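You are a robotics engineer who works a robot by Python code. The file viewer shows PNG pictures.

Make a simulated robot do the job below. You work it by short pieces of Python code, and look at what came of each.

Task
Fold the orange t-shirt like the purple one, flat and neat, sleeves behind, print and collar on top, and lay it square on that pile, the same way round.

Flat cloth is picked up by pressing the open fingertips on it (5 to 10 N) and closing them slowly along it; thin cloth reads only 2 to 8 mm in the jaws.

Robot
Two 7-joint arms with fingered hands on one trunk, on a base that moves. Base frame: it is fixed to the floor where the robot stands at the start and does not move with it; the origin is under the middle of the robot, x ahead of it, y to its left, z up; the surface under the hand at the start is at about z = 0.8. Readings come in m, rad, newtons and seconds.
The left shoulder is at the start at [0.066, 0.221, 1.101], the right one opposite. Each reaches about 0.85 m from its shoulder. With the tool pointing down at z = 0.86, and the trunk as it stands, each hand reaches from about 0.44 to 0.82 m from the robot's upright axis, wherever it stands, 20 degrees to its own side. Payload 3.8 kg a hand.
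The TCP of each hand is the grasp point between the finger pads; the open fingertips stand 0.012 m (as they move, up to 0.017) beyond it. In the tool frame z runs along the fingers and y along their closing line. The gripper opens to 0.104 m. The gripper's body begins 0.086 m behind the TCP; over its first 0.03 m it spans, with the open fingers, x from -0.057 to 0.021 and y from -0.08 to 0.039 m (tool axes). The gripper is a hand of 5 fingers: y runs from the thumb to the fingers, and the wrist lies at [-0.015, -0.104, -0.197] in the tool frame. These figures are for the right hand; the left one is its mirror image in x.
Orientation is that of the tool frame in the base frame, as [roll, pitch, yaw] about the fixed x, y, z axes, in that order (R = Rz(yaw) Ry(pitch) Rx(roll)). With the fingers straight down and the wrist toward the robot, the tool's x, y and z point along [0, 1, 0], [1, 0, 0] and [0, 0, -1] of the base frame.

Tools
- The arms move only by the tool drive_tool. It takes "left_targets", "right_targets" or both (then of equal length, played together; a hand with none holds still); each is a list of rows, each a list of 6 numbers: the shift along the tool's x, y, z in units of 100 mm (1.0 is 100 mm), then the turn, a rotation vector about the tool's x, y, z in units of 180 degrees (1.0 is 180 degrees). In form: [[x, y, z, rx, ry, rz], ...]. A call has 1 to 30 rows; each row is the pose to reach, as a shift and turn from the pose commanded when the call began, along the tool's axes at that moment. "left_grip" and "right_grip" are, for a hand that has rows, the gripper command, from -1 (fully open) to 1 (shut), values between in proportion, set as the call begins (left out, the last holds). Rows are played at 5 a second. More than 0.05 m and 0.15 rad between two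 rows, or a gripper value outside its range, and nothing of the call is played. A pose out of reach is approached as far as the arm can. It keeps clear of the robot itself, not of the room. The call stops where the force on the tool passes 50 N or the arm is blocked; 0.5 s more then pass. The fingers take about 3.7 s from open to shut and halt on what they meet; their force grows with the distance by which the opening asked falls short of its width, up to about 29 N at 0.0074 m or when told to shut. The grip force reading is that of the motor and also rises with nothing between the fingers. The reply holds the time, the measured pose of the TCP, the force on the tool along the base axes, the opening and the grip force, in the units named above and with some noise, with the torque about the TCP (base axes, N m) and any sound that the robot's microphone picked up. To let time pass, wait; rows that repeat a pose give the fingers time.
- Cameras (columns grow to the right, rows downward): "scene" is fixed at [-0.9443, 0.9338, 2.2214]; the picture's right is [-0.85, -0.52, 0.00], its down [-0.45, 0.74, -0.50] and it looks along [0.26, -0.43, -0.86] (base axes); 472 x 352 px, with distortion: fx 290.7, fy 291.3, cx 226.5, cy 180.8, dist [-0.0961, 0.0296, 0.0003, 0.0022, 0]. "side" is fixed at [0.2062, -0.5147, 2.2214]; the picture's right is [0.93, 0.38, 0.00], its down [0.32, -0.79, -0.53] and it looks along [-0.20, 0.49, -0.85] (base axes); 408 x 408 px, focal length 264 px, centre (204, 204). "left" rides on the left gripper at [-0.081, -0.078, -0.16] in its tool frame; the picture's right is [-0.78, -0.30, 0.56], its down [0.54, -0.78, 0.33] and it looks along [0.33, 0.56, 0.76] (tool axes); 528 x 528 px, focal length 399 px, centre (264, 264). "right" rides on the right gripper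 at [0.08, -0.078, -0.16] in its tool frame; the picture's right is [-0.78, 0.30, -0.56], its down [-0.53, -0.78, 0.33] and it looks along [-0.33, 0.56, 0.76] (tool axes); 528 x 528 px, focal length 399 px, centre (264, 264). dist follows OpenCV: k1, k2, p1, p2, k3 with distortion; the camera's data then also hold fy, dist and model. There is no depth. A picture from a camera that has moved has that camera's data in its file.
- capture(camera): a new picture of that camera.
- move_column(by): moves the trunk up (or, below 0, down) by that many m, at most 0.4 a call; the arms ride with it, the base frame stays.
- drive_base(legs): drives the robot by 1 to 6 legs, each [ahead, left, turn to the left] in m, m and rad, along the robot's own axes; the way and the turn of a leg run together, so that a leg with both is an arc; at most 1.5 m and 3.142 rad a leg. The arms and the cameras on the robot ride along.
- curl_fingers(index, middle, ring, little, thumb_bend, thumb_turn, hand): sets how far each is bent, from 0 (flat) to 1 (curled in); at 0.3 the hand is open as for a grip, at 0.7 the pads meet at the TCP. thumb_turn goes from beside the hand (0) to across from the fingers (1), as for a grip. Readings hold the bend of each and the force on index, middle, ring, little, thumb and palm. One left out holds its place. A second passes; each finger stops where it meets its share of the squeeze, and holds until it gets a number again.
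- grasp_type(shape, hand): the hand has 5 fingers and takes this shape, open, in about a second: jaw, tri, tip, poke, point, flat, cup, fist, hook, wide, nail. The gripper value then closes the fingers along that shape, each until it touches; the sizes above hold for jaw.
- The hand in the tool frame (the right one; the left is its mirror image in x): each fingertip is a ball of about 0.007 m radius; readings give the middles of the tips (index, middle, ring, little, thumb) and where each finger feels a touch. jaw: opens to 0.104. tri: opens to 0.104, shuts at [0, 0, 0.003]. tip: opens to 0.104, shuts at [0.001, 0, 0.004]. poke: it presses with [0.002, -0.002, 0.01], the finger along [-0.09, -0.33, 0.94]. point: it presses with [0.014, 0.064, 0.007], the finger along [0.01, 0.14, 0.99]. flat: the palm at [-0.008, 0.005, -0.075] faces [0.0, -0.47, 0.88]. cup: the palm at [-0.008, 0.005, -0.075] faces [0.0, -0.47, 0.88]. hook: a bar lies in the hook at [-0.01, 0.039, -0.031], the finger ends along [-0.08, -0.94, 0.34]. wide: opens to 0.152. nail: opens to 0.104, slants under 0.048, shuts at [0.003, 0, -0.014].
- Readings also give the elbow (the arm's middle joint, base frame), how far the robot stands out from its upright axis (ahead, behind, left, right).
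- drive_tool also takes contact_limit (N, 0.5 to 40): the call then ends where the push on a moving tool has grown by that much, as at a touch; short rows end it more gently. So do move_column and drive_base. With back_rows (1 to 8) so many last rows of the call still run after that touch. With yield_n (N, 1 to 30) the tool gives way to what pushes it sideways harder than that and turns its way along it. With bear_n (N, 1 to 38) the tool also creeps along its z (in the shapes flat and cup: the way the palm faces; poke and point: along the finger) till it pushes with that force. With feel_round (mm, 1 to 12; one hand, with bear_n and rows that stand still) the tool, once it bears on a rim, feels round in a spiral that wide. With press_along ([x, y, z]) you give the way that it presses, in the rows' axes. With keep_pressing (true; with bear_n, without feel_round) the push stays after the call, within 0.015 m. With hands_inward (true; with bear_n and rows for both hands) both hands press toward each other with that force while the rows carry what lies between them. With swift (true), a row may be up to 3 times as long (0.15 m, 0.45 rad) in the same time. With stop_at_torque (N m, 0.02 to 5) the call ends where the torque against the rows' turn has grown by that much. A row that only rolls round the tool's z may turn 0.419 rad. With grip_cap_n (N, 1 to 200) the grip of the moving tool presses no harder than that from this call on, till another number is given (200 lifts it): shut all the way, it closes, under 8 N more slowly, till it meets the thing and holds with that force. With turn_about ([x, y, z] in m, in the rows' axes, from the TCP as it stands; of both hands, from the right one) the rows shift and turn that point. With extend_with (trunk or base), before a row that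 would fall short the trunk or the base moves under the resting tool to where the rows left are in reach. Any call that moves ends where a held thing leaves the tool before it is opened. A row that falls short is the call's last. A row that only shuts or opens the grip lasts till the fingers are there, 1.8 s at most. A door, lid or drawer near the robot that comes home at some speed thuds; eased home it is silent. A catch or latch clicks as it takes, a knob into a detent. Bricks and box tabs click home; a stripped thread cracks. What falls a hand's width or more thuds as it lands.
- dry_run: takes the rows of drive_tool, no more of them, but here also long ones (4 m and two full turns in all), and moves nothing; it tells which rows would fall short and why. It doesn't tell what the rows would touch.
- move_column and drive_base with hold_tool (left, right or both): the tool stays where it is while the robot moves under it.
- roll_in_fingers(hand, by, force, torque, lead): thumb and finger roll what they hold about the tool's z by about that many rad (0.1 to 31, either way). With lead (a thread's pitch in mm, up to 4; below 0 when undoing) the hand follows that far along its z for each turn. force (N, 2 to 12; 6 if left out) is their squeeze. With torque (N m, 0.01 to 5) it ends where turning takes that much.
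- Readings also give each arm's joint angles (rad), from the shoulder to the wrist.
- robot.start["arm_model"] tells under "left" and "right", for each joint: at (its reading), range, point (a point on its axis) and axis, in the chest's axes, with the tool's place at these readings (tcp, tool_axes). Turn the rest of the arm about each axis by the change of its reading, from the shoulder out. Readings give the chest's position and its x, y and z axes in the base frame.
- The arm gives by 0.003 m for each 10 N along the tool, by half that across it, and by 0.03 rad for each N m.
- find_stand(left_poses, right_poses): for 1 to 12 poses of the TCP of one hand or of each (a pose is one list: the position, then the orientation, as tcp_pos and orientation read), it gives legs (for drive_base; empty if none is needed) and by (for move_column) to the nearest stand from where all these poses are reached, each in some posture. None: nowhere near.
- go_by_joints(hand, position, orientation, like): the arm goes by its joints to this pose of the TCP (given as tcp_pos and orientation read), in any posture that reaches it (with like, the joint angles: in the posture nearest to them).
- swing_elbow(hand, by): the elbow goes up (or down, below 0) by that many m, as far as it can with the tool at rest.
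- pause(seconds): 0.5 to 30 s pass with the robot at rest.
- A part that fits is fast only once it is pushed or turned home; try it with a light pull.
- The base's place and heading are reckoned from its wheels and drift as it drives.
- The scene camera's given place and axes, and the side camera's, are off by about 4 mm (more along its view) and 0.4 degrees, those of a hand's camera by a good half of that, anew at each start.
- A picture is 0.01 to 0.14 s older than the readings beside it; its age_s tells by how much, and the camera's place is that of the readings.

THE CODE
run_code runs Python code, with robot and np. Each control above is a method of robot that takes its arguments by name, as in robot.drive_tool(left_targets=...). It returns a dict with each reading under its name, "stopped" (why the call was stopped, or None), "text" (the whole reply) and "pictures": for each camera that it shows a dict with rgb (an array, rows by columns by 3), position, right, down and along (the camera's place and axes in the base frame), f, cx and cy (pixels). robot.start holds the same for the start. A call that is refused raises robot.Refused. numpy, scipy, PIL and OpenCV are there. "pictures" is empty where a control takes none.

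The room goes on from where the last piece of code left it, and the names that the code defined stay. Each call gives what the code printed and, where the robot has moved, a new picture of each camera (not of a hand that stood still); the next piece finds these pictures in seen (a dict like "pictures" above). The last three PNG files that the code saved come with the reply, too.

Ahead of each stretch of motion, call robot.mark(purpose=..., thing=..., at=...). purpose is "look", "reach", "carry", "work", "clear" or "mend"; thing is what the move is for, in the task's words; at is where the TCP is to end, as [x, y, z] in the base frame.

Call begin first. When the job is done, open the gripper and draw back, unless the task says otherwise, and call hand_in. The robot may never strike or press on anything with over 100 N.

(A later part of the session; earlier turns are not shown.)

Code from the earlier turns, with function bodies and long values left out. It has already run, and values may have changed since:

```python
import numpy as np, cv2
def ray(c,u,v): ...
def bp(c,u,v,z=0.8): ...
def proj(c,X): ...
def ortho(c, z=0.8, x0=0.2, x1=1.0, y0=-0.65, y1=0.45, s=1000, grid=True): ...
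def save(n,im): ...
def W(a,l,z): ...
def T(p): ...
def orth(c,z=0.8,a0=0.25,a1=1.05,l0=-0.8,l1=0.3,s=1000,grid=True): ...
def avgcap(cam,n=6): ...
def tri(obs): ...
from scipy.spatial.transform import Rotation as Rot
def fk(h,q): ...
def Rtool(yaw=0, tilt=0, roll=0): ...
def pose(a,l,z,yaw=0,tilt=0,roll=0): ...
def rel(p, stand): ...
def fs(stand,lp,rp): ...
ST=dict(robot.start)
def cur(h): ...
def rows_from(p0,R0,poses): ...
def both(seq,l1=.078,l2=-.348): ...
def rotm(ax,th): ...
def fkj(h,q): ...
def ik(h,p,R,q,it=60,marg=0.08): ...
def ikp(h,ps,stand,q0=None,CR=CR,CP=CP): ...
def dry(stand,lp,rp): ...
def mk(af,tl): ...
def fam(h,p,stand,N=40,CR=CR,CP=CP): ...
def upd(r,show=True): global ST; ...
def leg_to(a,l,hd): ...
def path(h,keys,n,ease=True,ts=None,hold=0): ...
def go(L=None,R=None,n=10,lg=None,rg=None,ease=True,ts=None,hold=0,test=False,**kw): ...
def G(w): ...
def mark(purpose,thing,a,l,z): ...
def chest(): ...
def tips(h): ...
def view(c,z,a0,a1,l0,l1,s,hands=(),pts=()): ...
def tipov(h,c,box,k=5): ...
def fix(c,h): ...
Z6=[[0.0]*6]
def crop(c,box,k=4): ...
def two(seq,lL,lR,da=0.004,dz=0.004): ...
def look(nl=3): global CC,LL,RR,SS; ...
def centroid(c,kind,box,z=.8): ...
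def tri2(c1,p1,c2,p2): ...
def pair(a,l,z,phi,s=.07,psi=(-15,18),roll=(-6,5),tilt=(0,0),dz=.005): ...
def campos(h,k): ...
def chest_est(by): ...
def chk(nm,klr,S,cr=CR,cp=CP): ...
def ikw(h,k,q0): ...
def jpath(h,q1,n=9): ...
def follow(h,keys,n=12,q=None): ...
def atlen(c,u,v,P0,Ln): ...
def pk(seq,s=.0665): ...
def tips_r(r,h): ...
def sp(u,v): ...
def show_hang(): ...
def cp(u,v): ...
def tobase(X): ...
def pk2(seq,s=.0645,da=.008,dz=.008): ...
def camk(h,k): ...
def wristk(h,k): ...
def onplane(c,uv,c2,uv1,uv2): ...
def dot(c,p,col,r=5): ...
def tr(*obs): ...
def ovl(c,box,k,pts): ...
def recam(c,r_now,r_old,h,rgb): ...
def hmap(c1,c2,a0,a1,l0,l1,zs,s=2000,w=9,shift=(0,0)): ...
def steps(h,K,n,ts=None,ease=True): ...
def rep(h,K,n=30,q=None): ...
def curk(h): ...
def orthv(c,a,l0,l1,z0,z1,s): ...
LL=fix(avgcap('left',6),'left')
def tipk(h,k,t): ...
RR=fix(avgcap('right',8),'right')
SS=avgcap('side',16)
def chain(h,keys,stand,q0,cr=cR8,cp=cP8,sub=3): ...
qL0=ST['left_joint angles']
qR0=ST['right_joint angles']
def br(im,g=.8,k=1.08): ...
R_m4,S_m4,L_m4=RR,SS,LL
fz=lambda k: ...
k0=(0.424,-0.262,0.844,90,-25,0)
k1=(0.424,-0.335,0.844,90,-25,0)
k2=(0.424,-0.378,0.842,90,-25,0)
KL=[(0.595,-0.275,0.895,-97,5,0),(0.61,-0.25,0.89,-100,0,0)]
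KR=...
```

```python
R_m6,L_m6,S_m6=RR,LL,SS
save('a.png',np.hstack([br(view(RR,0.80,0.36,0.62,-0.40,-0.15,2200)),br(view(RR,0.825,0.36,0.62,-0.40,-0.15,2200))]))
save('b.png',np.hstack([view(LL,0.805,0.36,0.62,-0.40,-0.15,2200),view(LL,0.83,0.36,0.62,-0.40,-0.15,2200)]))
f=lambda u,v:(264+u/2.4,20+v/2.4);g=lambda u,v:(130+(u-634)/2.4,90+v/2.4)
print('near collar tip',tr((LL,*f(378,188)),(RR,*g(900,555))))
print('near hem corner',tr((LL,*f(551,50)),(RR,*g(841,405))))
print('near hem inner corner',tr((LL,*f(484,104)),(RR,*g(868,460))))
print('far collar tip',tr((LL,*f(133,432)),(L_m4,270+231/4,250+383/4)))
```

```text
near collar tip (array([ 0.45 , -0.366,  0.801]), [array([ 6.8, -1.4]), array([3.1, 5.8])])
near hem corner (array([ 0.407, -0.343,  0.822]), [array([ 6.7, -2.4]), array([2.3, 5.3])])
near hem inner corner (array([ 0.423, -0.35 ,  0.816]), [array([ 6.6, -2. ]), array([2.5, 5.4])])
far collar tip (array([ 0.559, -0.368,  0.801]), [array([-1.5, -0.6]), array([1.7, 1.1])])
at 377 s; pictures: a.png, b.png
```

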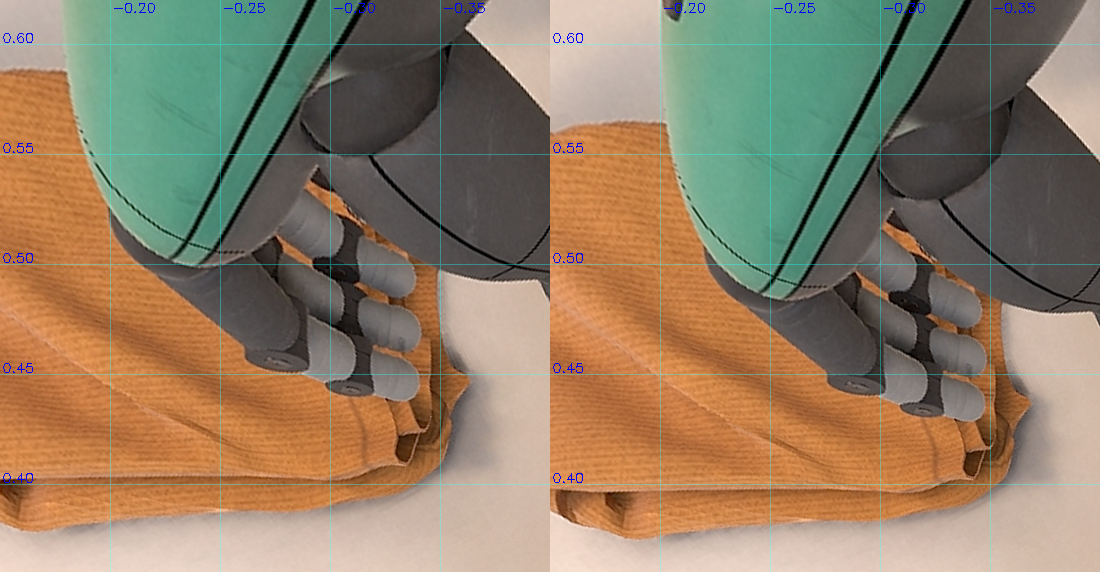

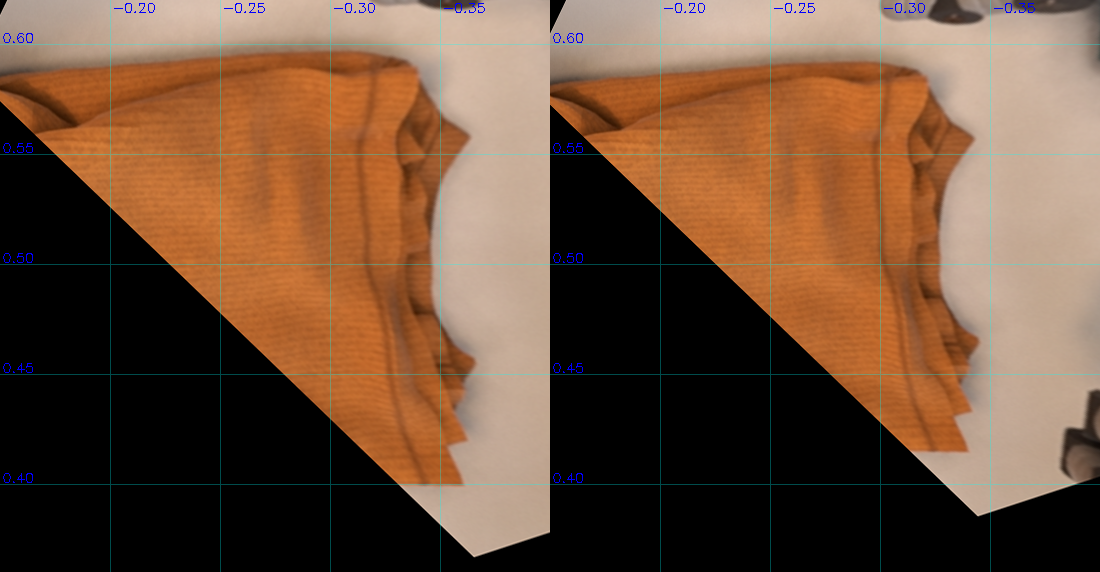

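```python
PL=(0.560,-0.315,0.822,-105,-6,-8);PR=(0.428,-0.317,0.817,-72,-5,8)
jt={'i':[.006,.032,.004],'m':[-.011,.032,.004],'r':[-.028,.033,0],'t':[0,-.033,.003]}
for h,k,sx in(('left',PL,-1),('right',PR,1)):
    print(h,{n:tipk(h,k,[sx*v[0],v[1],v[2]]).round(3).tolist() for n,v in jt.items()},campos(h,k).round(3))
KL=[(0.60,-0.26,0.89,-101,0,-2),(0.585,-0.29,0.885,-103,-3,-5),(0.560,-0.315,0.862,-105,-6,-8)]
KR=[(0.424,-0.365,0.895,40,-10,2),(0.425,-0.335,0.89,-18,-6,5),(0.428,-0.317,0.857,-72,-5,8)]
ts=[0,.3,.66,1]
rep('left',KL);rep('right',KR);rep('right',KR+[PR]);print(steps('left',KL,30,ts),steps('right',KR,30,ts),steps('right',KR,24,ts,False))
print(dry(None,[pose(*k) for k in KL+[PL]],[pose(*k) for k in KR+[PR]]))
```

```text
left {'i': [0.545, -0.344, 0.816], 'm': [0.561, -0.348, 0.813], 'r': [0.578, -0.354, 0.815], 't': [0.569, -0.283, 0.822]} [ 0.521 -0.241  0.999]
right {'i': [0.444, -0.345, 0.811], 'm': [0.428, -0.35, 0.809], 'r': [0.412, -0.357, 0.81], 't': [0.418, -0.285, 0.817]} [ 0.462 -0.239  0.993]
left [ 1.91  0.19 -1.4   0.87  1.91 -1.36 -0.64] 0.0 elb [0.47 0.04 1.02] wr [ 0.62 -0.25  1.06] cam [ 0.52 -0.24  1.04]
right [ 2.03  0.65 -1.58  2.04  1.17 -1.78  2.12] 0.0002 elb [ 0.13 -0.48  1.05] wr [ 0.36 -0.25  1.06] cam [ 0.46 -0.24  1.03]
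right [ 1.98  0.65 -1.64  2.05  1.09 -1.73  2.16] 0.0001 elb [ 0.13 -0.49  1.03] wr [ 0.36 -0.25  1.02] cam [ 0.46 -0.24  0.99]
(np.float64(0.006), 0.015) (np.float64(0.005), 0.161) (np.float64(0.006), 0.119)
every row is in reach
at 377 s; pictures: scene, side
```

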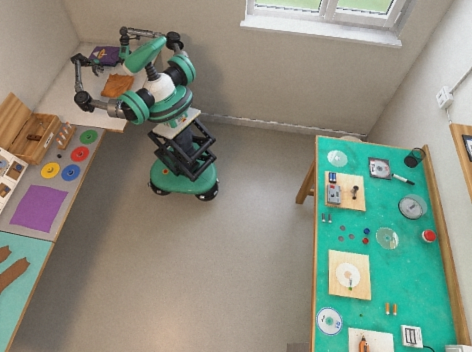

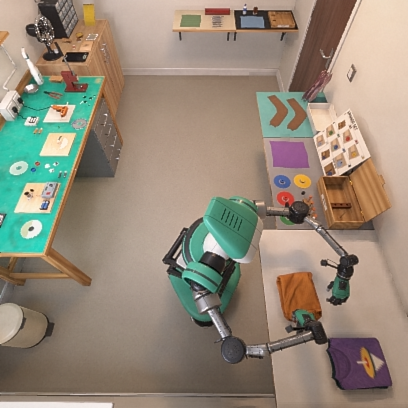

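```python
def pr(a,l,z,phi,tilt,psi=(-18,20),roll=(-10,10),s=.064):
    return pair(a,l,z,phi,s,psi,roll,(tilt,tilt))
for psi,roll in(((-18,20),(-10,10)),((-20,16),(-16,4)),((-22,14),(-18,2))):
  seq=[pr(0.85,-0.52,1.06,2,0,psi,roll),pr(0.75,-0.522,0.945,2,10,psi,roll),pr(0.657,-0.525,0.855,2,18,psi,roll),pr(0.60,-0.525,0.85,2,-20,psi,roll)]
  print(psi,roll,'gap',np.linalg.norm(campos('left',seq[1][0])-campos('right',seq[1][1])).round(3))
  for S in((0.147,-0.094,-18),(0.12,-0.094,-18),(0.12,-0.06,-25),(0.10,-0.06,-25),(0.10,-0.03,-30),(0.12,-0.10,-25)):
    oL=chain('left',[s[0] for s in seq],S,qL0);oR=chain('right',[s[1] for s in seq],S,qR0)
    print(S,'L',[(round(o['e'],3),round(o['m'],2)) for o in oL],'R',[(round(o['e'],3),round(o['m'],2),round(o['el'][1],2),round(o['wr'][1],2)) for o in oR])
```

```text
at64(-0.48), np.float64(-0.61)), (np.float64(0.001), np.float64(0.4), np.float64(-0.53), np.float64(-0.68)), (np.float64(0.0), np.float64(0.91), np.float64(-0.61), np.float64(-0.69)), (np.float64(0.0), np.float64(0.41), np.float64(-0.59), np.float64(-0.65))]
(0.12, -0.06, -25) L [(np.float64(0.071), np.float64(0.08)), (np.float64(0.001), np.float64(0.28)), (np.float64(0.0), np.float64(0.38)), (np.float64(0.001), np.float64(0.21))] R [(np.float64(0.138), np.float64(0.27), np.float64(-0.45), np.float64(-0.59)), (np.float64(0.03), np.float64(0.27), np.float64(-0.48), np.float64(-0.66)), (np.float64(0.0), np.float64(0.9), np.float64(-0.56), np.float64(-0.69)), (np.float64(0.001), np.float64(0.39), np.float64(-0.53), np.float64(-0.65))]
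(0.1, -0.06, -25) L [(np.float64(0.082), np.float64(0.23)), (np.float64(0.001), np.float64(0.29)), (np.float64(0.0), np.float64(0.39)), (np.float64(0.0), np.float64(0.26))] R [(np.float64(0.151), np.float64(0.27), np.float64(-0.45), np.float64(-0.58)), (np.float64(0.043), np.float64(0.27), np.float64(-0.48), np.float64(-0.65)), (np.float64(0.001), np.float64(0.87), np.float64(-0.55), np.float64(-0.69)), (np.float64(0.001), np.float64(0.39), np.float64(-0.51), np.float64(-0.65))]
(0.1, -0.03, -30) L [(np.float64(0.082), np.float64(0.27)), (np.float64(0.001), np.float64(0.31)), (np.float64(0.0), np.float64(0.42)), (np.float64(0.0), np.float64(0.29))] R [(np.float64(0.177), np.float64(0.27), np.float64(-0.42), np.float64(-0.56)), (np.float64(0.072), np.float64(0.27), np.float64(-0.45), np.float64(-0.63)), (np.float64(0.001), np.float64(0.34), np.float64(-0.48), np.float64(-0.69)), (np.float64(0.022), np.float64(0.27), np.float64(-0.45), np.float64(-0.63))]
(0.12, -0.1, -25) L [(np.float64(0.049), np.float64(0.25)), (np.float64(0.0), np.float64(0.51)), (np.float64(0.0), np.float64(0.53)), (np.float64(0.0), np.float64(0.46))] R [(np.float64(0.124), np.float64(0.27), np.float64(-0.48), np.float64(-0.6)), (np.float64(0.013), np.float64(0.27), np.float64(-0.51), np.float64(-0.67)), (np.float64(0.0), np.float64(0.99), np.float64(-0.61), np.float64(-0.69)), (np.float64(0.0), np.float64(0.42), np.float64(-0.58), np.float64(-0.65))]
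(-20, 16) (-16, 4) gap 0.092
(0.147, -0.094, -18) L [(np.float64(0.052), np.float64(0.08)), (np.float64(0.0), np.float64(0.37)), (np.float64(0.0), np.float64(0.39)), (np.float64(0.001), np.float64(0.32))] R [(np.float64(0.072), np.float64(0.27), np.float64(-0.48), np.float64(-0.6)), (np.float64(0.0), np.float64(0.81), np.float64(-0.58), np.float64(-0.65)), (np.float64(0.0), np.float64(0.93), np.float64(-0.62), np.float64(-0.66)), (np.float64(0.0), np.float64(0.47), np.float64(-0.61), np.float64(-0.63))]
(0.12, -0.094, -18) L [(np.float64(0.067), np.float64(0.08)), (np.float64(0.0), np.float64(0.28)), (np.float64(0.0), np.float64(0.38)), (np.float64(0.001), np.float64(0.23))] R [(np.float64(0.09), np.float64(0.27), np.float64(-0.47), np.float64(-0.6)), (np.float64(0.0), np.float64(0.76), np.float64(-0.56), np.float64(-0.65)), (np.float64(0.0), np.float64(1.03), np.float64(-0.62), np.float64(-0.66)), (np.float64(0.0), np.float64(0.47), np.float64(-0.6), np.float64(-0.63))]
(0.12, -0.06, -25) L [(np.float64(0.062), np.float64(0.24)), (np.float64(0.001), np.float64(0.42)), (np.float64(0.0), np.float64(0.46)), (np.float64(0.001), np.float64(0.38))] R [(np.float64(0.122), np.float64(0.27), np.float64(-0.44), np.float64(-0.58)), (np.float64(0.012), np.float64(0.27), np.float64(-0.48), np.float64(-0.65)), (np.float64(0.0), np.float64(1.04), np.float64(-0.57), np.float64(-0.66)), (np.float64(0.0), np.float64(0.46), np.float64(-0.55), np.float64(-0.63))]
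(0.1, -0.06, -25) L [(np.float64(0.074), np.float64(0.26)), (np.float64(0.0), np.float64(0.39)), (np.float64(0.0), np.float64(0.47)), (np.float64(0.001), np.float64(0.37))] R [(np.float64(0.135), np.float64(0.27), np.float64(-0.44), np.float64(-0.57)), (np.float64(0.025), np.float64(0.27), np.float64(-0.47), np.float64(-0.64)), (np.float64(0.0), np.float64(1.03), np.float64(-0.56), np.float64(-0.66)), (np.float64(0.001), np.float64(0.47), np.float64(-0.53), np.float64(-0.63))]
(0.1, -0.03, -30) L [(np.float64(0.074), np.float64(0.27)), (np.float64(0.0), np.float64(0.43)), (np.float64(0.0), np.float64(0.5)), (np.float64(0.001), np.float64(0.4))] R [(np.float64(0.161), np.float64(0.27), np.float64(-0.42), np.float64(-0.55)), (np.float64(0.053), np.float64(0.27), np.float64(-0.44), np.float64(-0.62)), (np.float64(0.0), np.float64(0.76), np.float64(-0.51), np.float64(-0.66)), (np.float64(0.004), np.float64(0.27), np.float64(-0.45), np.float64(-0.62))]
(0.12, -0.1, -25) L [(np.float64(0.041), np.float64(0.27)), (np.float64(0.0), np.float64(0.59)), (np.float64(0.0), np.float64(0.6)), (np.float64(0.0), np.float64(0.54))] R [(np.float64(0.108), np.float64(0.27), np.float64(-0.47), np.float64(-0.59)), (np.float64(0.001), np.float64(0.45), np.float64(-0.52), np.float64(-0.65)), (np.float64(0.0), np.float64(1.11), np.float64(-0.62), np.float64(-0.66)), (np.float64(0.0), np.float64(0.48), np.float64(-0.59), np.float64(-0.63))]
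(-22, 14) (-18, 2) gap 0.092
(0.147, -0.094, -18) L [(np.float64(0.05), np.float64(0.08)), (np.float64(0.0), np.float64(0.37)), (np.float64(0.0), np.float64(0.43)), (np.float64(0.0), np.float64(0.3))] R [(np.float64(0.066), np.float64(0.27), np.float64(-0.47), np.float64(-0.6)), (np.float64(0.001), np.float64(0.84), np.float64(-0.58), np.float64(-0.64)), (np.float64(0.0), np.float64(0.88), np.float64(-0.62), np.float64(-0.65)), (np.float64(0.0), np.float64(0.49), np.float64(-0.61), np.float64(-0.62))]
(0.12, -0.094, -18) L [(np.float64(0.065), np.float64(0.08)), (np.float64(0.001), np.float64(0.27)), (np.float64(0.0), np.float64(0.38)), (np.float64(0.001), np.float64(0.21))] R [(np.float64(0.085), np.float64(0.27), np.float64(-0.47), np.float64(-0.59)), (np.float64(0.0), np.float64(0.84), np.float64(-0.56), np.float64(-0.64)), (np.float64(0.0), np.float64(0.98), np.float64(-0.62), np.float64(-0.65)), (np.float64(0.0), np.float64(0.49), np.float64(-0.6), np.float64(-0.62))]
(0.12, -0.06, -25) L [(np.float64(0.06), np.float64(0.25)), (np.float64(0.001), np.float64(0.46)), (np.float64(0.0), np.float64(0.5)), (np.float64(0.001), np.float64(0.41))] R [(np.float64(0.116), np.float64(0.27), np.float64(-0.44), np.float64(-0.57)), (np.float64(0.005), np.float64(0.27), np.float64(-0.47), np.float64(-0.64)), (np.float64(0.0), np.float64(1.1), np.float64(-0.58), np.float64(-0.65)), (np.float64(0.0), np.float64(0.49), np.float64(-0.55), np.float64(-0.62))]
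(0.1, -0.06, -25) L [(np.float64(0.072), np.float64(0.27)), (np.float64(0.0), np.float64(0.43)), (np.float64(0.0), np.float64(0.5)), (np.float64(0.001), np.float64(0.4))] R [(np.float64(0.13), np.float64(0.27), np.float64(-0.44), np.float64(-0.56)), (np.float64(0.018), np.float64(0.27), np.float64(-0.47), np.float64(-0.63)), (np.float64(0.0), np.float64(1.08), np.float64(-0.57), np.float64(-0.65)), (np.float64(0.001), np.float64(0.49), np.float64(-0.54), np.float64(-0.62))]
(0.1, -0.03, -30) L [(np.float64(0.072), np.float64(0.27)), (np.float64(0.0), np.float64(0.47)), (np.float64(0.0), np.float64(0.54)), (np.float64(0.001), np.float64(0.43))] R [(np.float64(0.155), np.float64(0.27), np.float64(-0.41), np.float64(-0.55)), (np.float64(0.046), np.float64(0.27), np.float64(-0.44), np.float64(-0.61)), (np.float64(0.001), np.float64(0.86), np.float64(-0.52), np.float64(-0.65)), (np.float64(0.001), np.float64(0.39), np.float64(-0.46), np.float64(-0.62))]
(0.12, -0.1, -25) L [(np.float64(0.04), np.float64(0.27)), (np.float64(0.0), np.float64(0.63)), (np.float64(0.0), np.float64(0.64)), (np.float64(0.0), np.float64(0.57))] R [(np.float64(0.103), np.float64(0.27), np.float64(-0.47), np.float64(-0.58)), (np.float64(0.001), np.float64(0.6), np.float64(-0.54), np.float64(-0.64)), (np.float64(0.0), np.float64(1.08), np.float64(-0.62), np.float64(-0.65)), (np.float64(0.0), np.float64(0.5), np.float64(-0.6), np.float64(-0.62))]
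at 377 s; pictures: none, as the robot has not moved
```

```python
np.set_printoptions(legacy='1.25') if np.__version__>='2' else None
PL=(0.560,-0.315,0.822,-107,-5,-10);PR=(0.428,-0.317,0.817,-70,-4,9)
print(np.linalg.norm(campos('left',PL)-campos('right',PR)))
KL=[(0.61,-0.26,0.89,-102,0,-3),(0.595,-0.29,0.885,-105,-3,-7),(0.562,-0.315,0.86,-107,-5,-10)]
KR=[(0.424,-0.365,0.895,40,-10,2),(0.424,-0.335,0.89,-18,-6,6),(0.427,-0.317,0.855,-70,-4,9)]
ts=[0,.31,.66,1]
mark('reach','shoulder corners of the folded orange t-shirt',0.428,-0.317,0.815)
go(KL,KR,n=24,ts=ts,ease=False,lg=G(.05),rg=G(.05))
look()
save('a.png',np.hstack([view(LL,0.81,0.36,0.62,-0.42,-0.2,2400,hands=('left',)),br(view(RR,0.805,0.36,0.62,-0.42,-0.2,2400,hands=('right',)))]))
save('b.png',np.hstack([LL['rgb'],br(RR['rgb'])]))
```

```text
0.0751667839430722
t 382.4 stopped None
  left tcp [ 0.5613 -0.3157  0.8602] F [-0.5, -0.6, -0.1] open 0.0493 gf 0.1 elb [0.47 0.03 1.02] q [ 1.9   0.16 -1.4   0.79  1.95 -1.39 -0.7 ] ff [0.1, 0.0, 0.0, 0.1, 0.0, 0.1]
  right tcp [ 0.4266 -0.3175  0.8545] F [-0.2, 0.1, -0.3] open 0.048 gf 0.1 elb [ 0.13 -0.49  1.04] q [ 2.02  0.68 -1.57  2.08  1.12 -1.76  2.11] ff [0.0, 0.1, 0.0, 0.0, 0.0, 0.0]
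  base [0.007 0.01 ] -28.7 chest [ 0.06  -0.019  1.023]
at 382 s; pictures: scene, right, left, side, a.png, b.png
```

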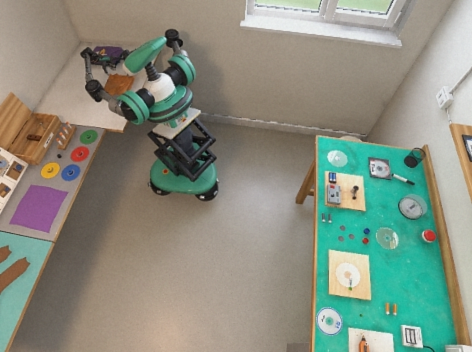

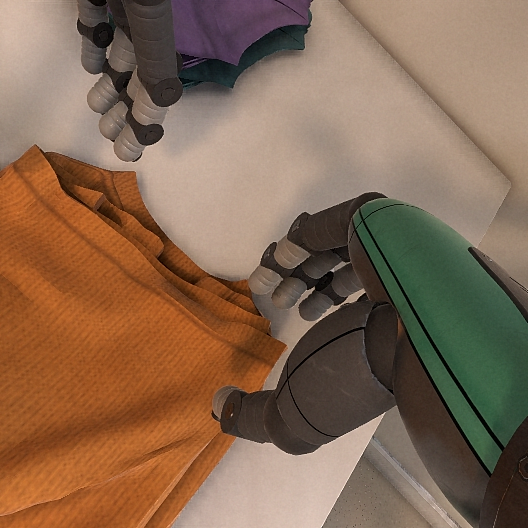

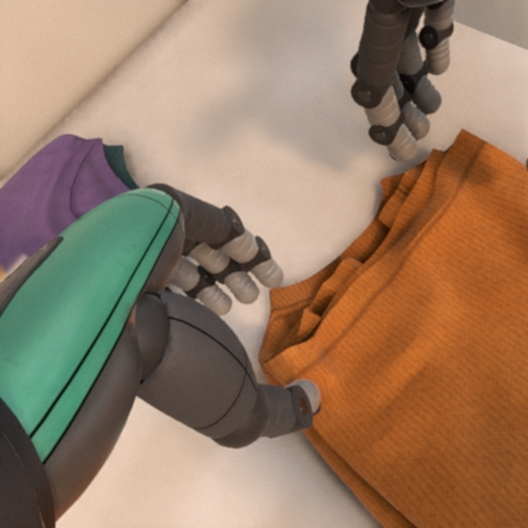

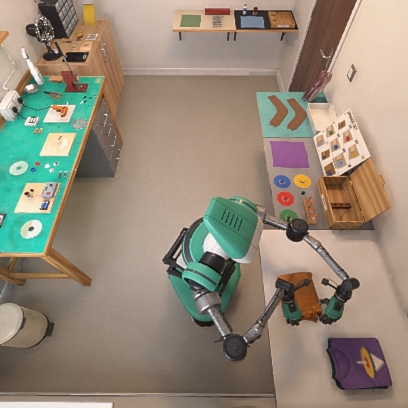

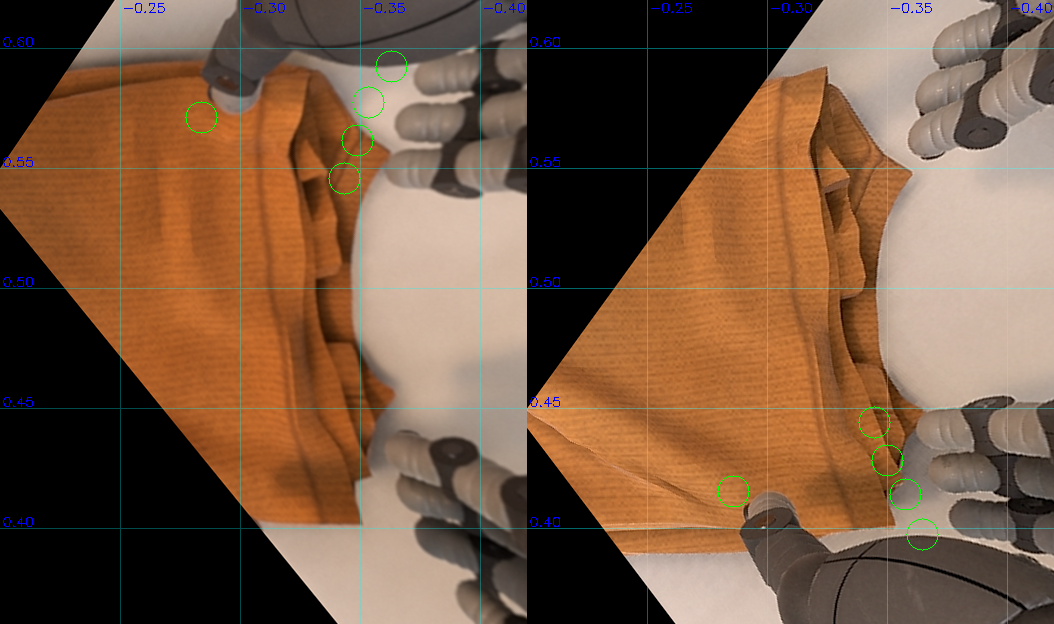

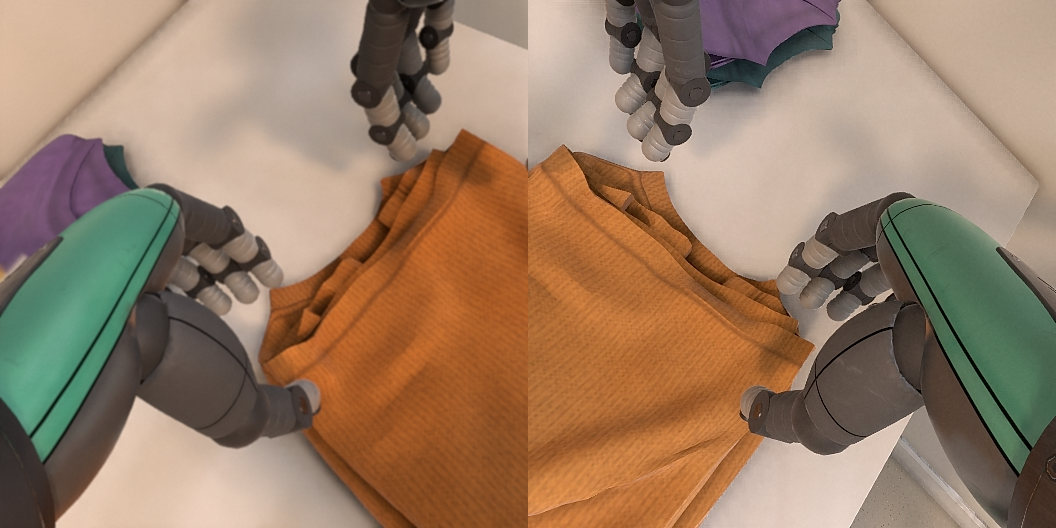

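```python
L_g0,R_g0,S_g0=LL,RR,SS
go([(0.557,-0.311,0.829,-107,-5,-10)],[(0.4315,-0.313,0.824,-70,-4,9)],n=5)
upd(robot.drive_tool(left_targets=Z6*6,right_targets=Z6*6,bear_n=8))
look()
print(tips('left').round(3),tips('right').round(3))
save('b.png',np.hstack([crop(LL,(150,200,400,450),2.5),br(crop(RR,(130,200,380,450),2.5))]))
```

```text
t 383.8 stopped None
  left tcp [ 0.5578 -0.3107  0.8293] F [-0.5, -0.6, -0.1] open 0.0493 gf 0.0 elb [0.47 0.04 1.  ] q [ 1.84  0.2  -1.4   0.85  1.92 -1.35 -0.71] ff [0.0, 0.0, 0.0, 0.1, 0.1, 0.1]
  right tcp [ 0.4317 -0.3128  0.8236] F [0.3, 0.1, -0.4] open 0.048 gf 0.0 elb [ 0.13 -0.49  1.03] q [ 1.97  0.65 -1.61  2.07  1.06 -1.74  2.14] ff [0.0, 0.0, 0.0, 0.0, 0.0, 0.0]
  base [0.008 0.01 ] -28.7 chest [ 0.06  -0.019  1.023]
t 385.5 stopped None
  left tcp [ 0.5544 -0.3085  0.8143] F [0.7, -0.9, 6.2] open 0.0502 gf 0.1 elb [0.47 0.05 0.99] q [ 1.81  0.22 -1.4   0.89  1.91 -1.32 -0.71] ff [0.0, 0.0, 0.1, 0.1, 0.0, 0.0]
  right tcp [ 0.4332 -0.3117  0.8135] F [0.1, -0.5, 6.4] open 0.0499 gf 0.0 elb [ 0.14 -0.48  1.02] q [ 1.95  0.64 -1.63  2.06  1.03 -1.72  2.15] ff [0.0, 0.1, 0.1, 0.0, 0.1, 0.0]
  base [0.007 0.01 ] -28.7 chest [ 0.06  -0.018  1.023]
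[[ 0.538 -0.336  0.81 ]
 [ 0.555 -0.34   0.807]
 [ 0.57  -0.346  0.807]
 [ 0.585 -0.356  0.816]
 [ 0.564 -0.277  0.814]] [[ 0.451 -0.338  0.809]
 [ 0.435 -0.345  0.807]
 [ 0.421 -0.352  0.808]
 [ 0.404 -0.359  0.817]
 [ 0.422 -0.28   0.812]]
at 385 s; pictures: scene, right, left, side, b.png
```

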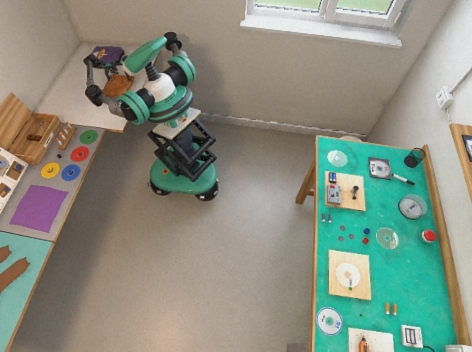

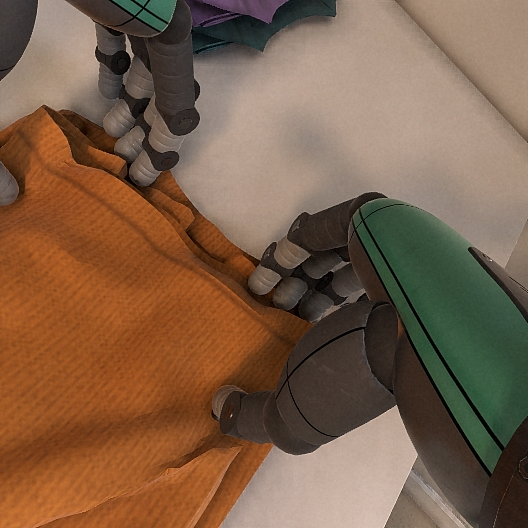

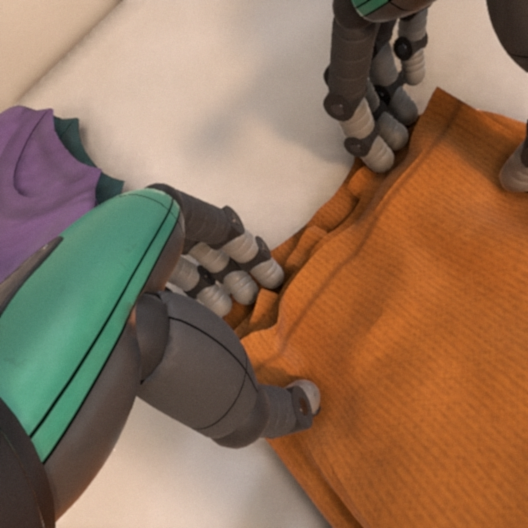

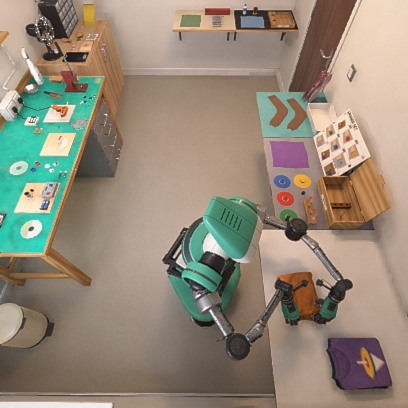

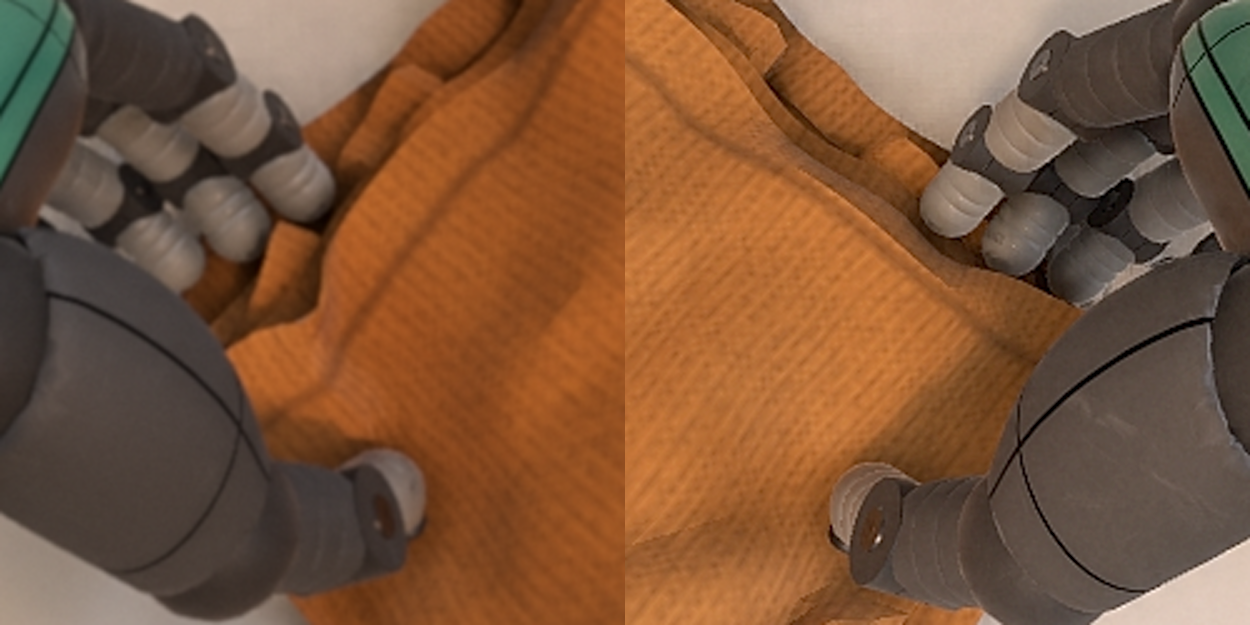

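```python
upd(robot.drive_tool(left_targets=Z6*10,right_targets=Z6*10,left_grip=1,right_grip=1,bear_n=8))
look()
save('b.png',np.hstack([crop(LL,(170,90,470,450),2.2),br(crop(RR,(60,90,360,450),2.2))]))
save('a.png',view(SS,0.815,0.34,0.64,-0.44,0.0,2200))
```

```text
t 390.2 stopped None
  left tcp [ 0.5534 -0.3079  0.8141] F [0.1, -0.6, 7.7] open 0.0 gf 29.1 elb [0.47 0.05 0.99] q [ 1.81  0.22 -1.4   0.9   1.91 -1.32 -0.7 ] ff [0.0, 0.0, 0.1, 0.0, 0.0, 0.0]
  right tcp [ 0.4331 -0.3106  0.8141] F [-1.0, 1.1, 8.7] open 0.0 gf 29.0 elb [ 0.14 -0.48  1.02] q [ 1.94  0.64 -1.62  2.06  1.03 -1.72  2.15] ff [0.0, 0.1, 0.1, 0.0, 0.0, 0.0]
  base [0.008 0.01 ] -28.7 chest [ 0.059 -0.018  1.023]
at 390 s; pictures: scene, right, left, side, b.png, a.png
```

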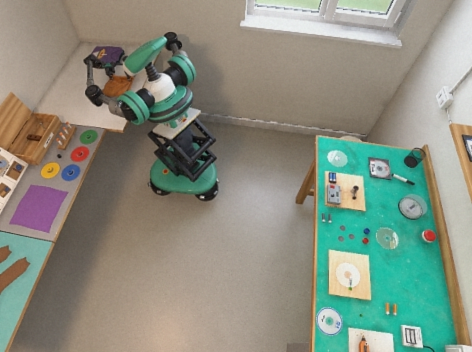

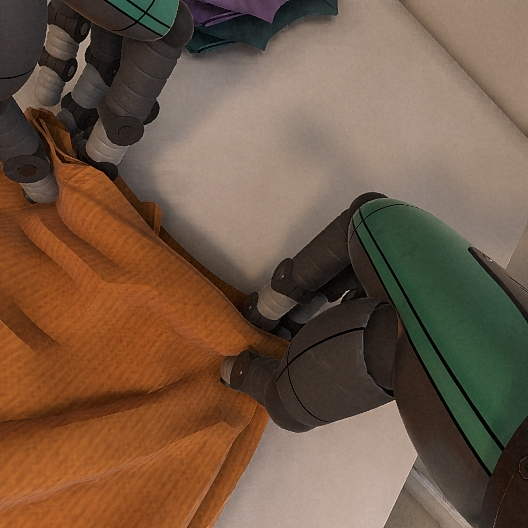

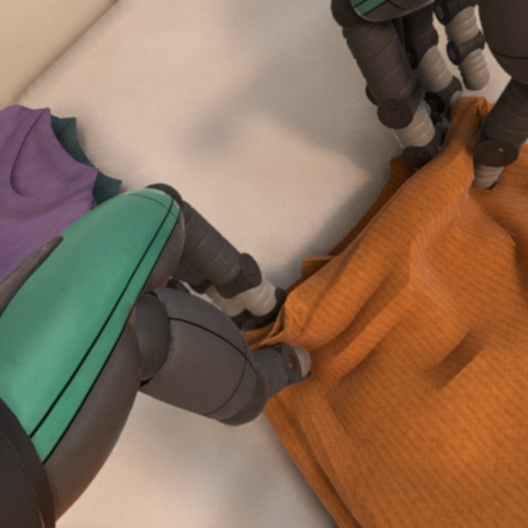

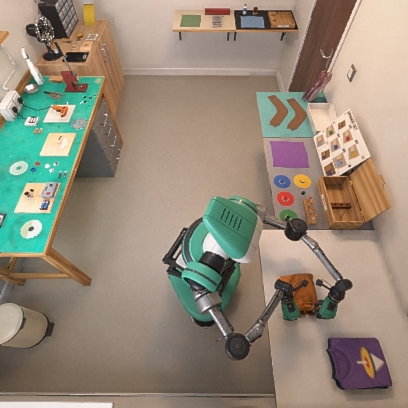

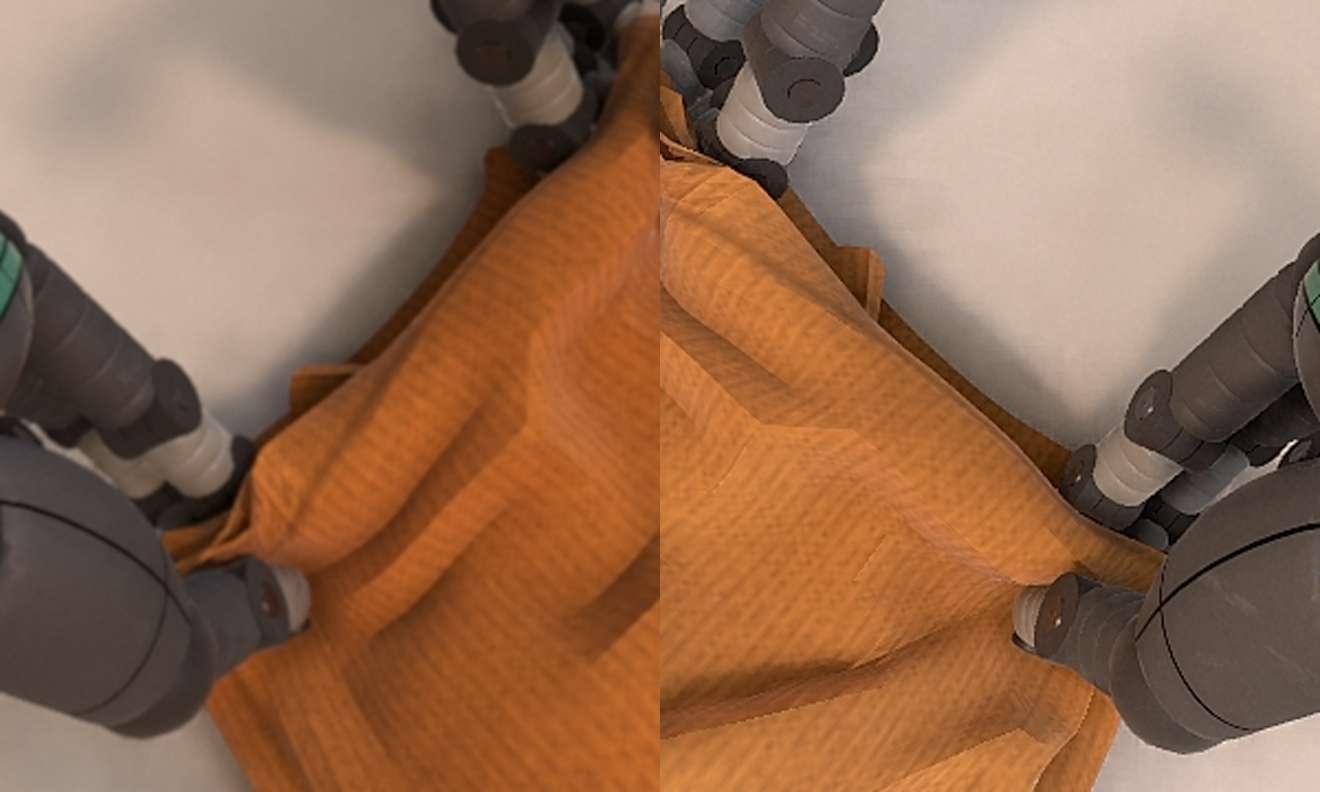

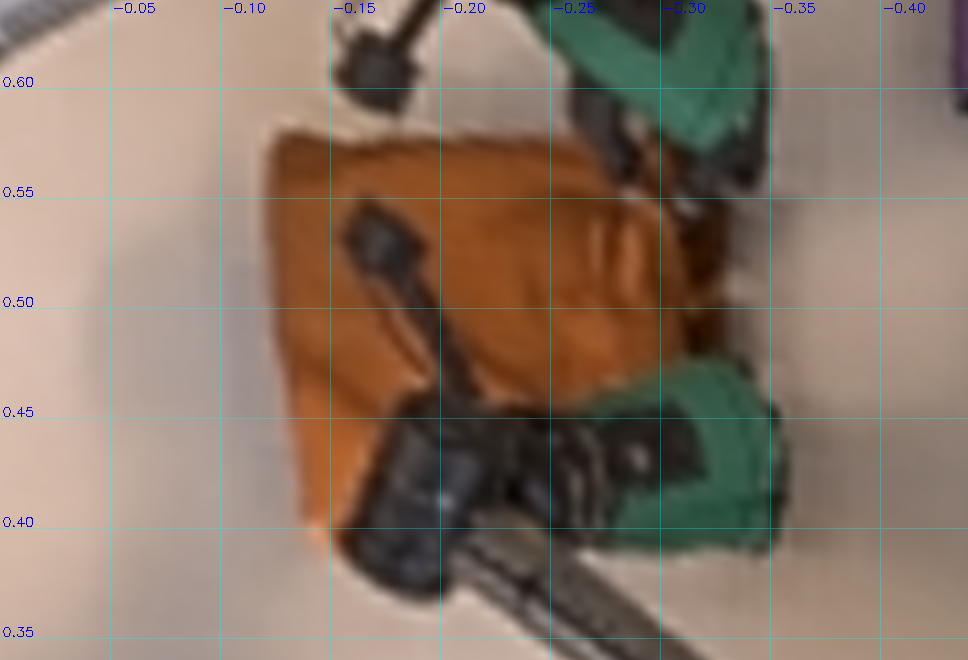

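```python
mark('carry','folded orange t-shirt to the purple pile',0.657,-0.58,0.855)
go([(0.554,-0.285,0.866,-107,-3,-10)],[(0.433,-0.287,0.865,-70,-2,9)],n=7)
look()
save('b.png',np.hstack([crop(LL,(170,90,470,450),2.2),br(crop(RR,(60,90,360,450),2.2))]))
save('a.png',view(SS,0.815,0.34,0.64,-0.44,0.0,2200))
```

```text
t 392.2 stopped None
  left tcp [ 0.5553 -0.2849  0.8613] F [-1.1, -0.8, -0.1] open 0.0 gf 29.5 elb [0.48 0.08 1.01] q [ 1.85  0.33 -1.34  1.03  1.92 -1.37 -0.64] ff [0.0, 0.0, 0.0, 0.0, 0.0, 0.1]
  right tcp [ 0.4341 -0.288   0.8606] F [0.7, 0.0, -0.4] open 0.0 gf 29.3 elb [ 0.15 -0.47  1.06] q [ 2.07  0.56 -1.61  2.05  1.16 -1.8   2.19] ff [0.1, 0.1, 0.0, 0.1, 0.0, 0.0]
  base [0.008 0.01 ] -28.7 chest [ 0.06  -0.019  1.023]
at 392 s; pictures: scene, right, left, side, b.png, a.png
```

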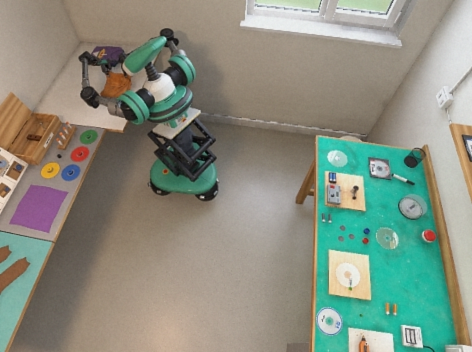

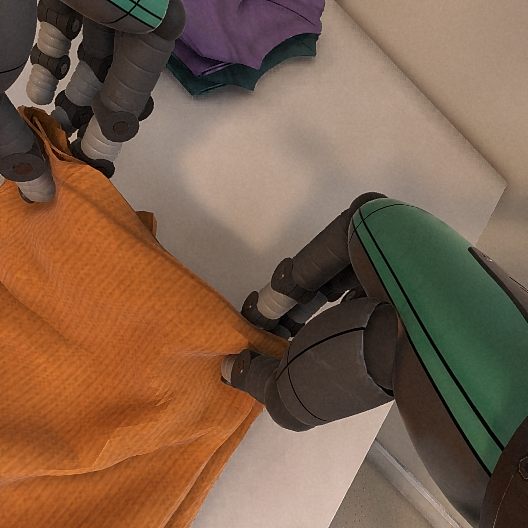

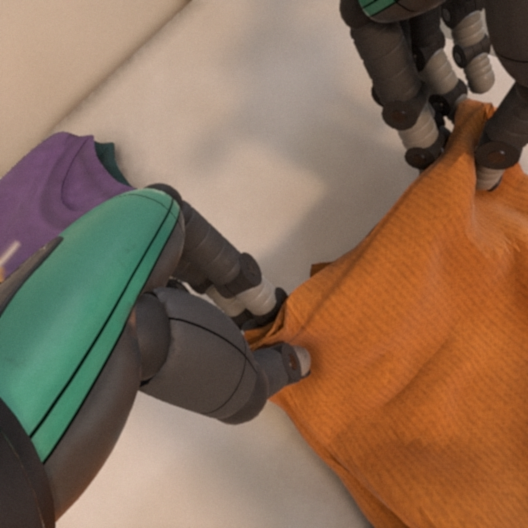

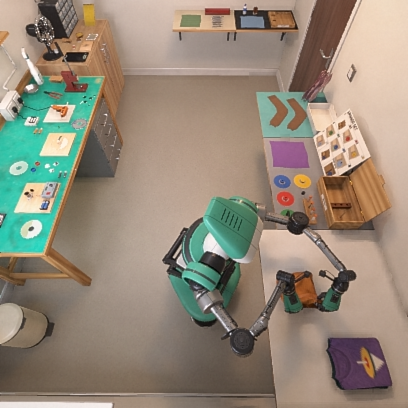

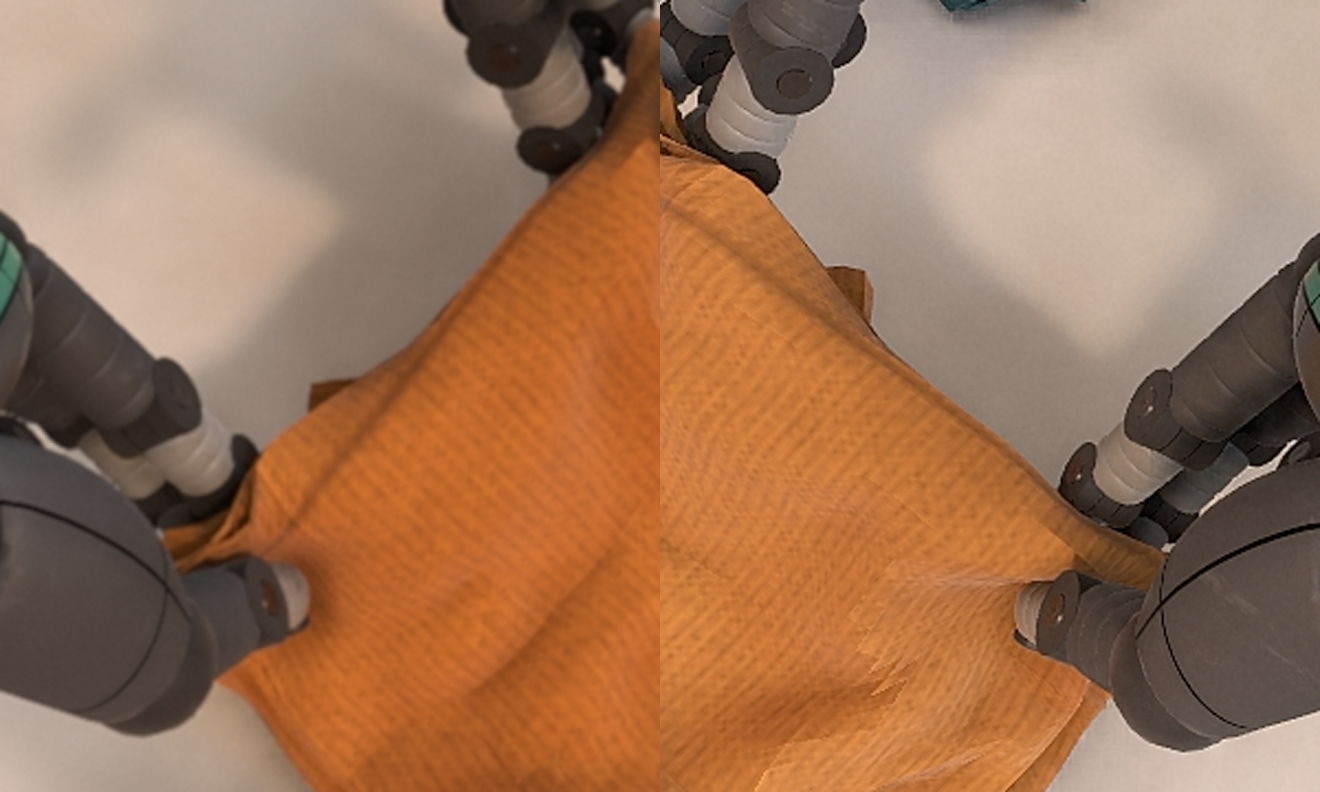

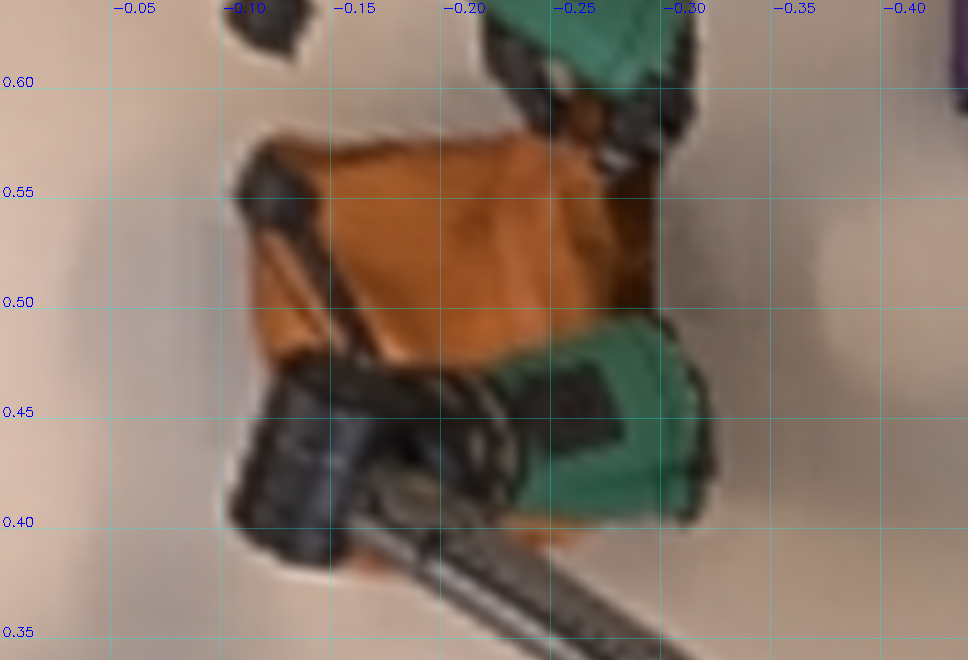

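```python
def dry2(stand,lk,rk):
    b=ST['robot x, y, heading'];Rb=Rot.from_euler('z',b[2]);kw={}
    for h,ks in(('left',lk),('right',rk)):
        if not ks: continue
        ps=[]
        for k in ks:
            p=rel(pose(*k),stand);ps.append(list(Rb.apply(p[:3])+[b[0],b[1],0])+list((Rb*Rot.from_euler('xyz',p[3:])).as_euler('xyz')))
        kw[h+'_targets']=rows_from(*cur(h),ps)
    return ' | '.join(x for x in robot.dry_run(**kw)['text'].split('\n') if 'fingertips' not in x)
def pr(a,l,z,phi,tilt,psi=(-18,11),roll=(-12,2),s=.0605):
    return pair(a,l,z,phi,s,psi,roll,(tilt,tilt),dz=.002)
seq=[pr(0.85,-0.52,1.07,2,50),pr(0.82,-0.52,1.02,2,45),pr(0.74,-0.522,0.94,2,38),pr(0.657,-0.525,0.855,2,30),pr(0.60,-0.525,0.85,2,-15)]
print('gap',[round(float(np.linalg.norm(campos('left',s[0])-campos('right',s[1]))),3) for s in seq])
for S in((0.147,-0.094,-18),(0.147,-0.07,-20),(0.14,-0.06,-24),(0.12,-0.08,-20),(0.12,-0.06,-22),(0.10,-0.08,-20)):
    oL=chain('left',[s[0] for s in seq],S,[1.6,.5,-1.3,1.2,1.5,-.8,.5]);oR=chain('right',[s[1] for s in seq],S,[1.6,.5,-1.3,1.2,1.5,-.8,.5])
    print(S,'L',' '.join('%.3f/%.2f/%.2f'%(o['e'],o['m'],o['q'][3]) for o in oL));print('      R',' '.join('%.3f/%.2f/%.2f el%.2f wr%.2f'%(o['e'],o['m'],o['q'][3],o['el'][1],o['wr'][1]) for o in oR))
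```

```text
gap [0.065, 0.066, 0.067, 0.066, 0.028]
(0.147, -0.094, -18) L 0.000/0.27/0.92 0.000/0.32/1.08 0.000/0.35/1.35 0.000/0.31/1.48 0.001/0.22/1.18
      R 0.001/0.93/0.97 el-0.57 wr-0.64 0.001/0.98/1.15 el-0.59 wr-0.65 0.000/0.99/1.51 el-0.62 wr-0.65 0.000/0.76/1.75 el-0.62 wr-0.65 0.000/0.59/1.54 el-0.62 wr-0.62
(0.147, -0.07, -20) L 0.001/0.22/0.81 0.000/0.28/0.98 0.000/0.32/1.26 0.000/0.28/1.40 0.001/0.18/1.09
      R 0.000/0.74/0.77 el-0.53 wr-0.65 0.000/0.94/1.00 el-0.56 wr-0.65 0.000/0.94/1.40 el-0.59 wr-0.65 0.000/0.86/1.64 el-0.60 wr-0.65 0.000/0.58/1.43 el-0.59 wr-0.62
(0.14, -0.06, -24) L 0.001/0.31/0.85 0.000/0.36/1.02 0.000/0.39/1.29 0.000/0.35/1.42 0.001/0.26/1.12
      R 0.001/0.31/0.35 el-0.48 wr-0.65 0.001/0.73/0.76 el-0.52 wr-0.65 0.000/0.98/1.25 el-0.57 wr-0.65 0.000/0.95/1.53 el-0.59 wr-0.65 0.000/0.58/1.29 el-0.57 wr-0.62
(0.12, -0.08, -20) L 0.001/0.22/0.72 0.001/0.29/0.92 0.001/0.36/1.24 0.000/0.33/1.40 0.001/0.22/1.06
      R 0.001/0.51/0.54 el-0.51 wr-0.65 0.000/0.82/0.85 el-0.55 wr-0.65 0.000/0.98/1.31 el-0.59 wr-0.65 0.000/0.93/1.58 el-0.61 wr-0.65 0.000/0.60/1.34 el-0.59 wr-0.62
(0.12, -0.06, -22) L 0.000/0.18/0.61 0.001/0.26/0.84 0.001/0.33/1.18 0.000/0.31/1.34 0.001/0.20/0.98
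      R 0.008/0.27/0.30 el-0.47 wr-0.64 0.000/0.61/0.64 el-0.51 wr-0.65 0.000/0.99/1.19 el-0.57 wr-0.65 0.000/0.96/1.48 el-0.58 wr-0.65 0.001/0.58/1.23 el-0.57 wr-0.62
(0.1, -0.08, -20) L 0.001/0.15/0.54 0.001/0.26/0.80 0.001/0.35/1.17 0.000/0.34/1.35 0.001/0.22/0.98
      R 0.008/0.27/0.30 el-0.48 wr-0.64 0.000/0.63/0.66 el-0.52 wr-0.65 0.000/1.02/1.21 el-0.58 wr-0.65 0.000/1.00/1.51 el-0.60 wr-0.65 0.001/0.59/1.24 el-0.59 wr-0.62
at 392 s; pictures: none, as the robot has not moved
```

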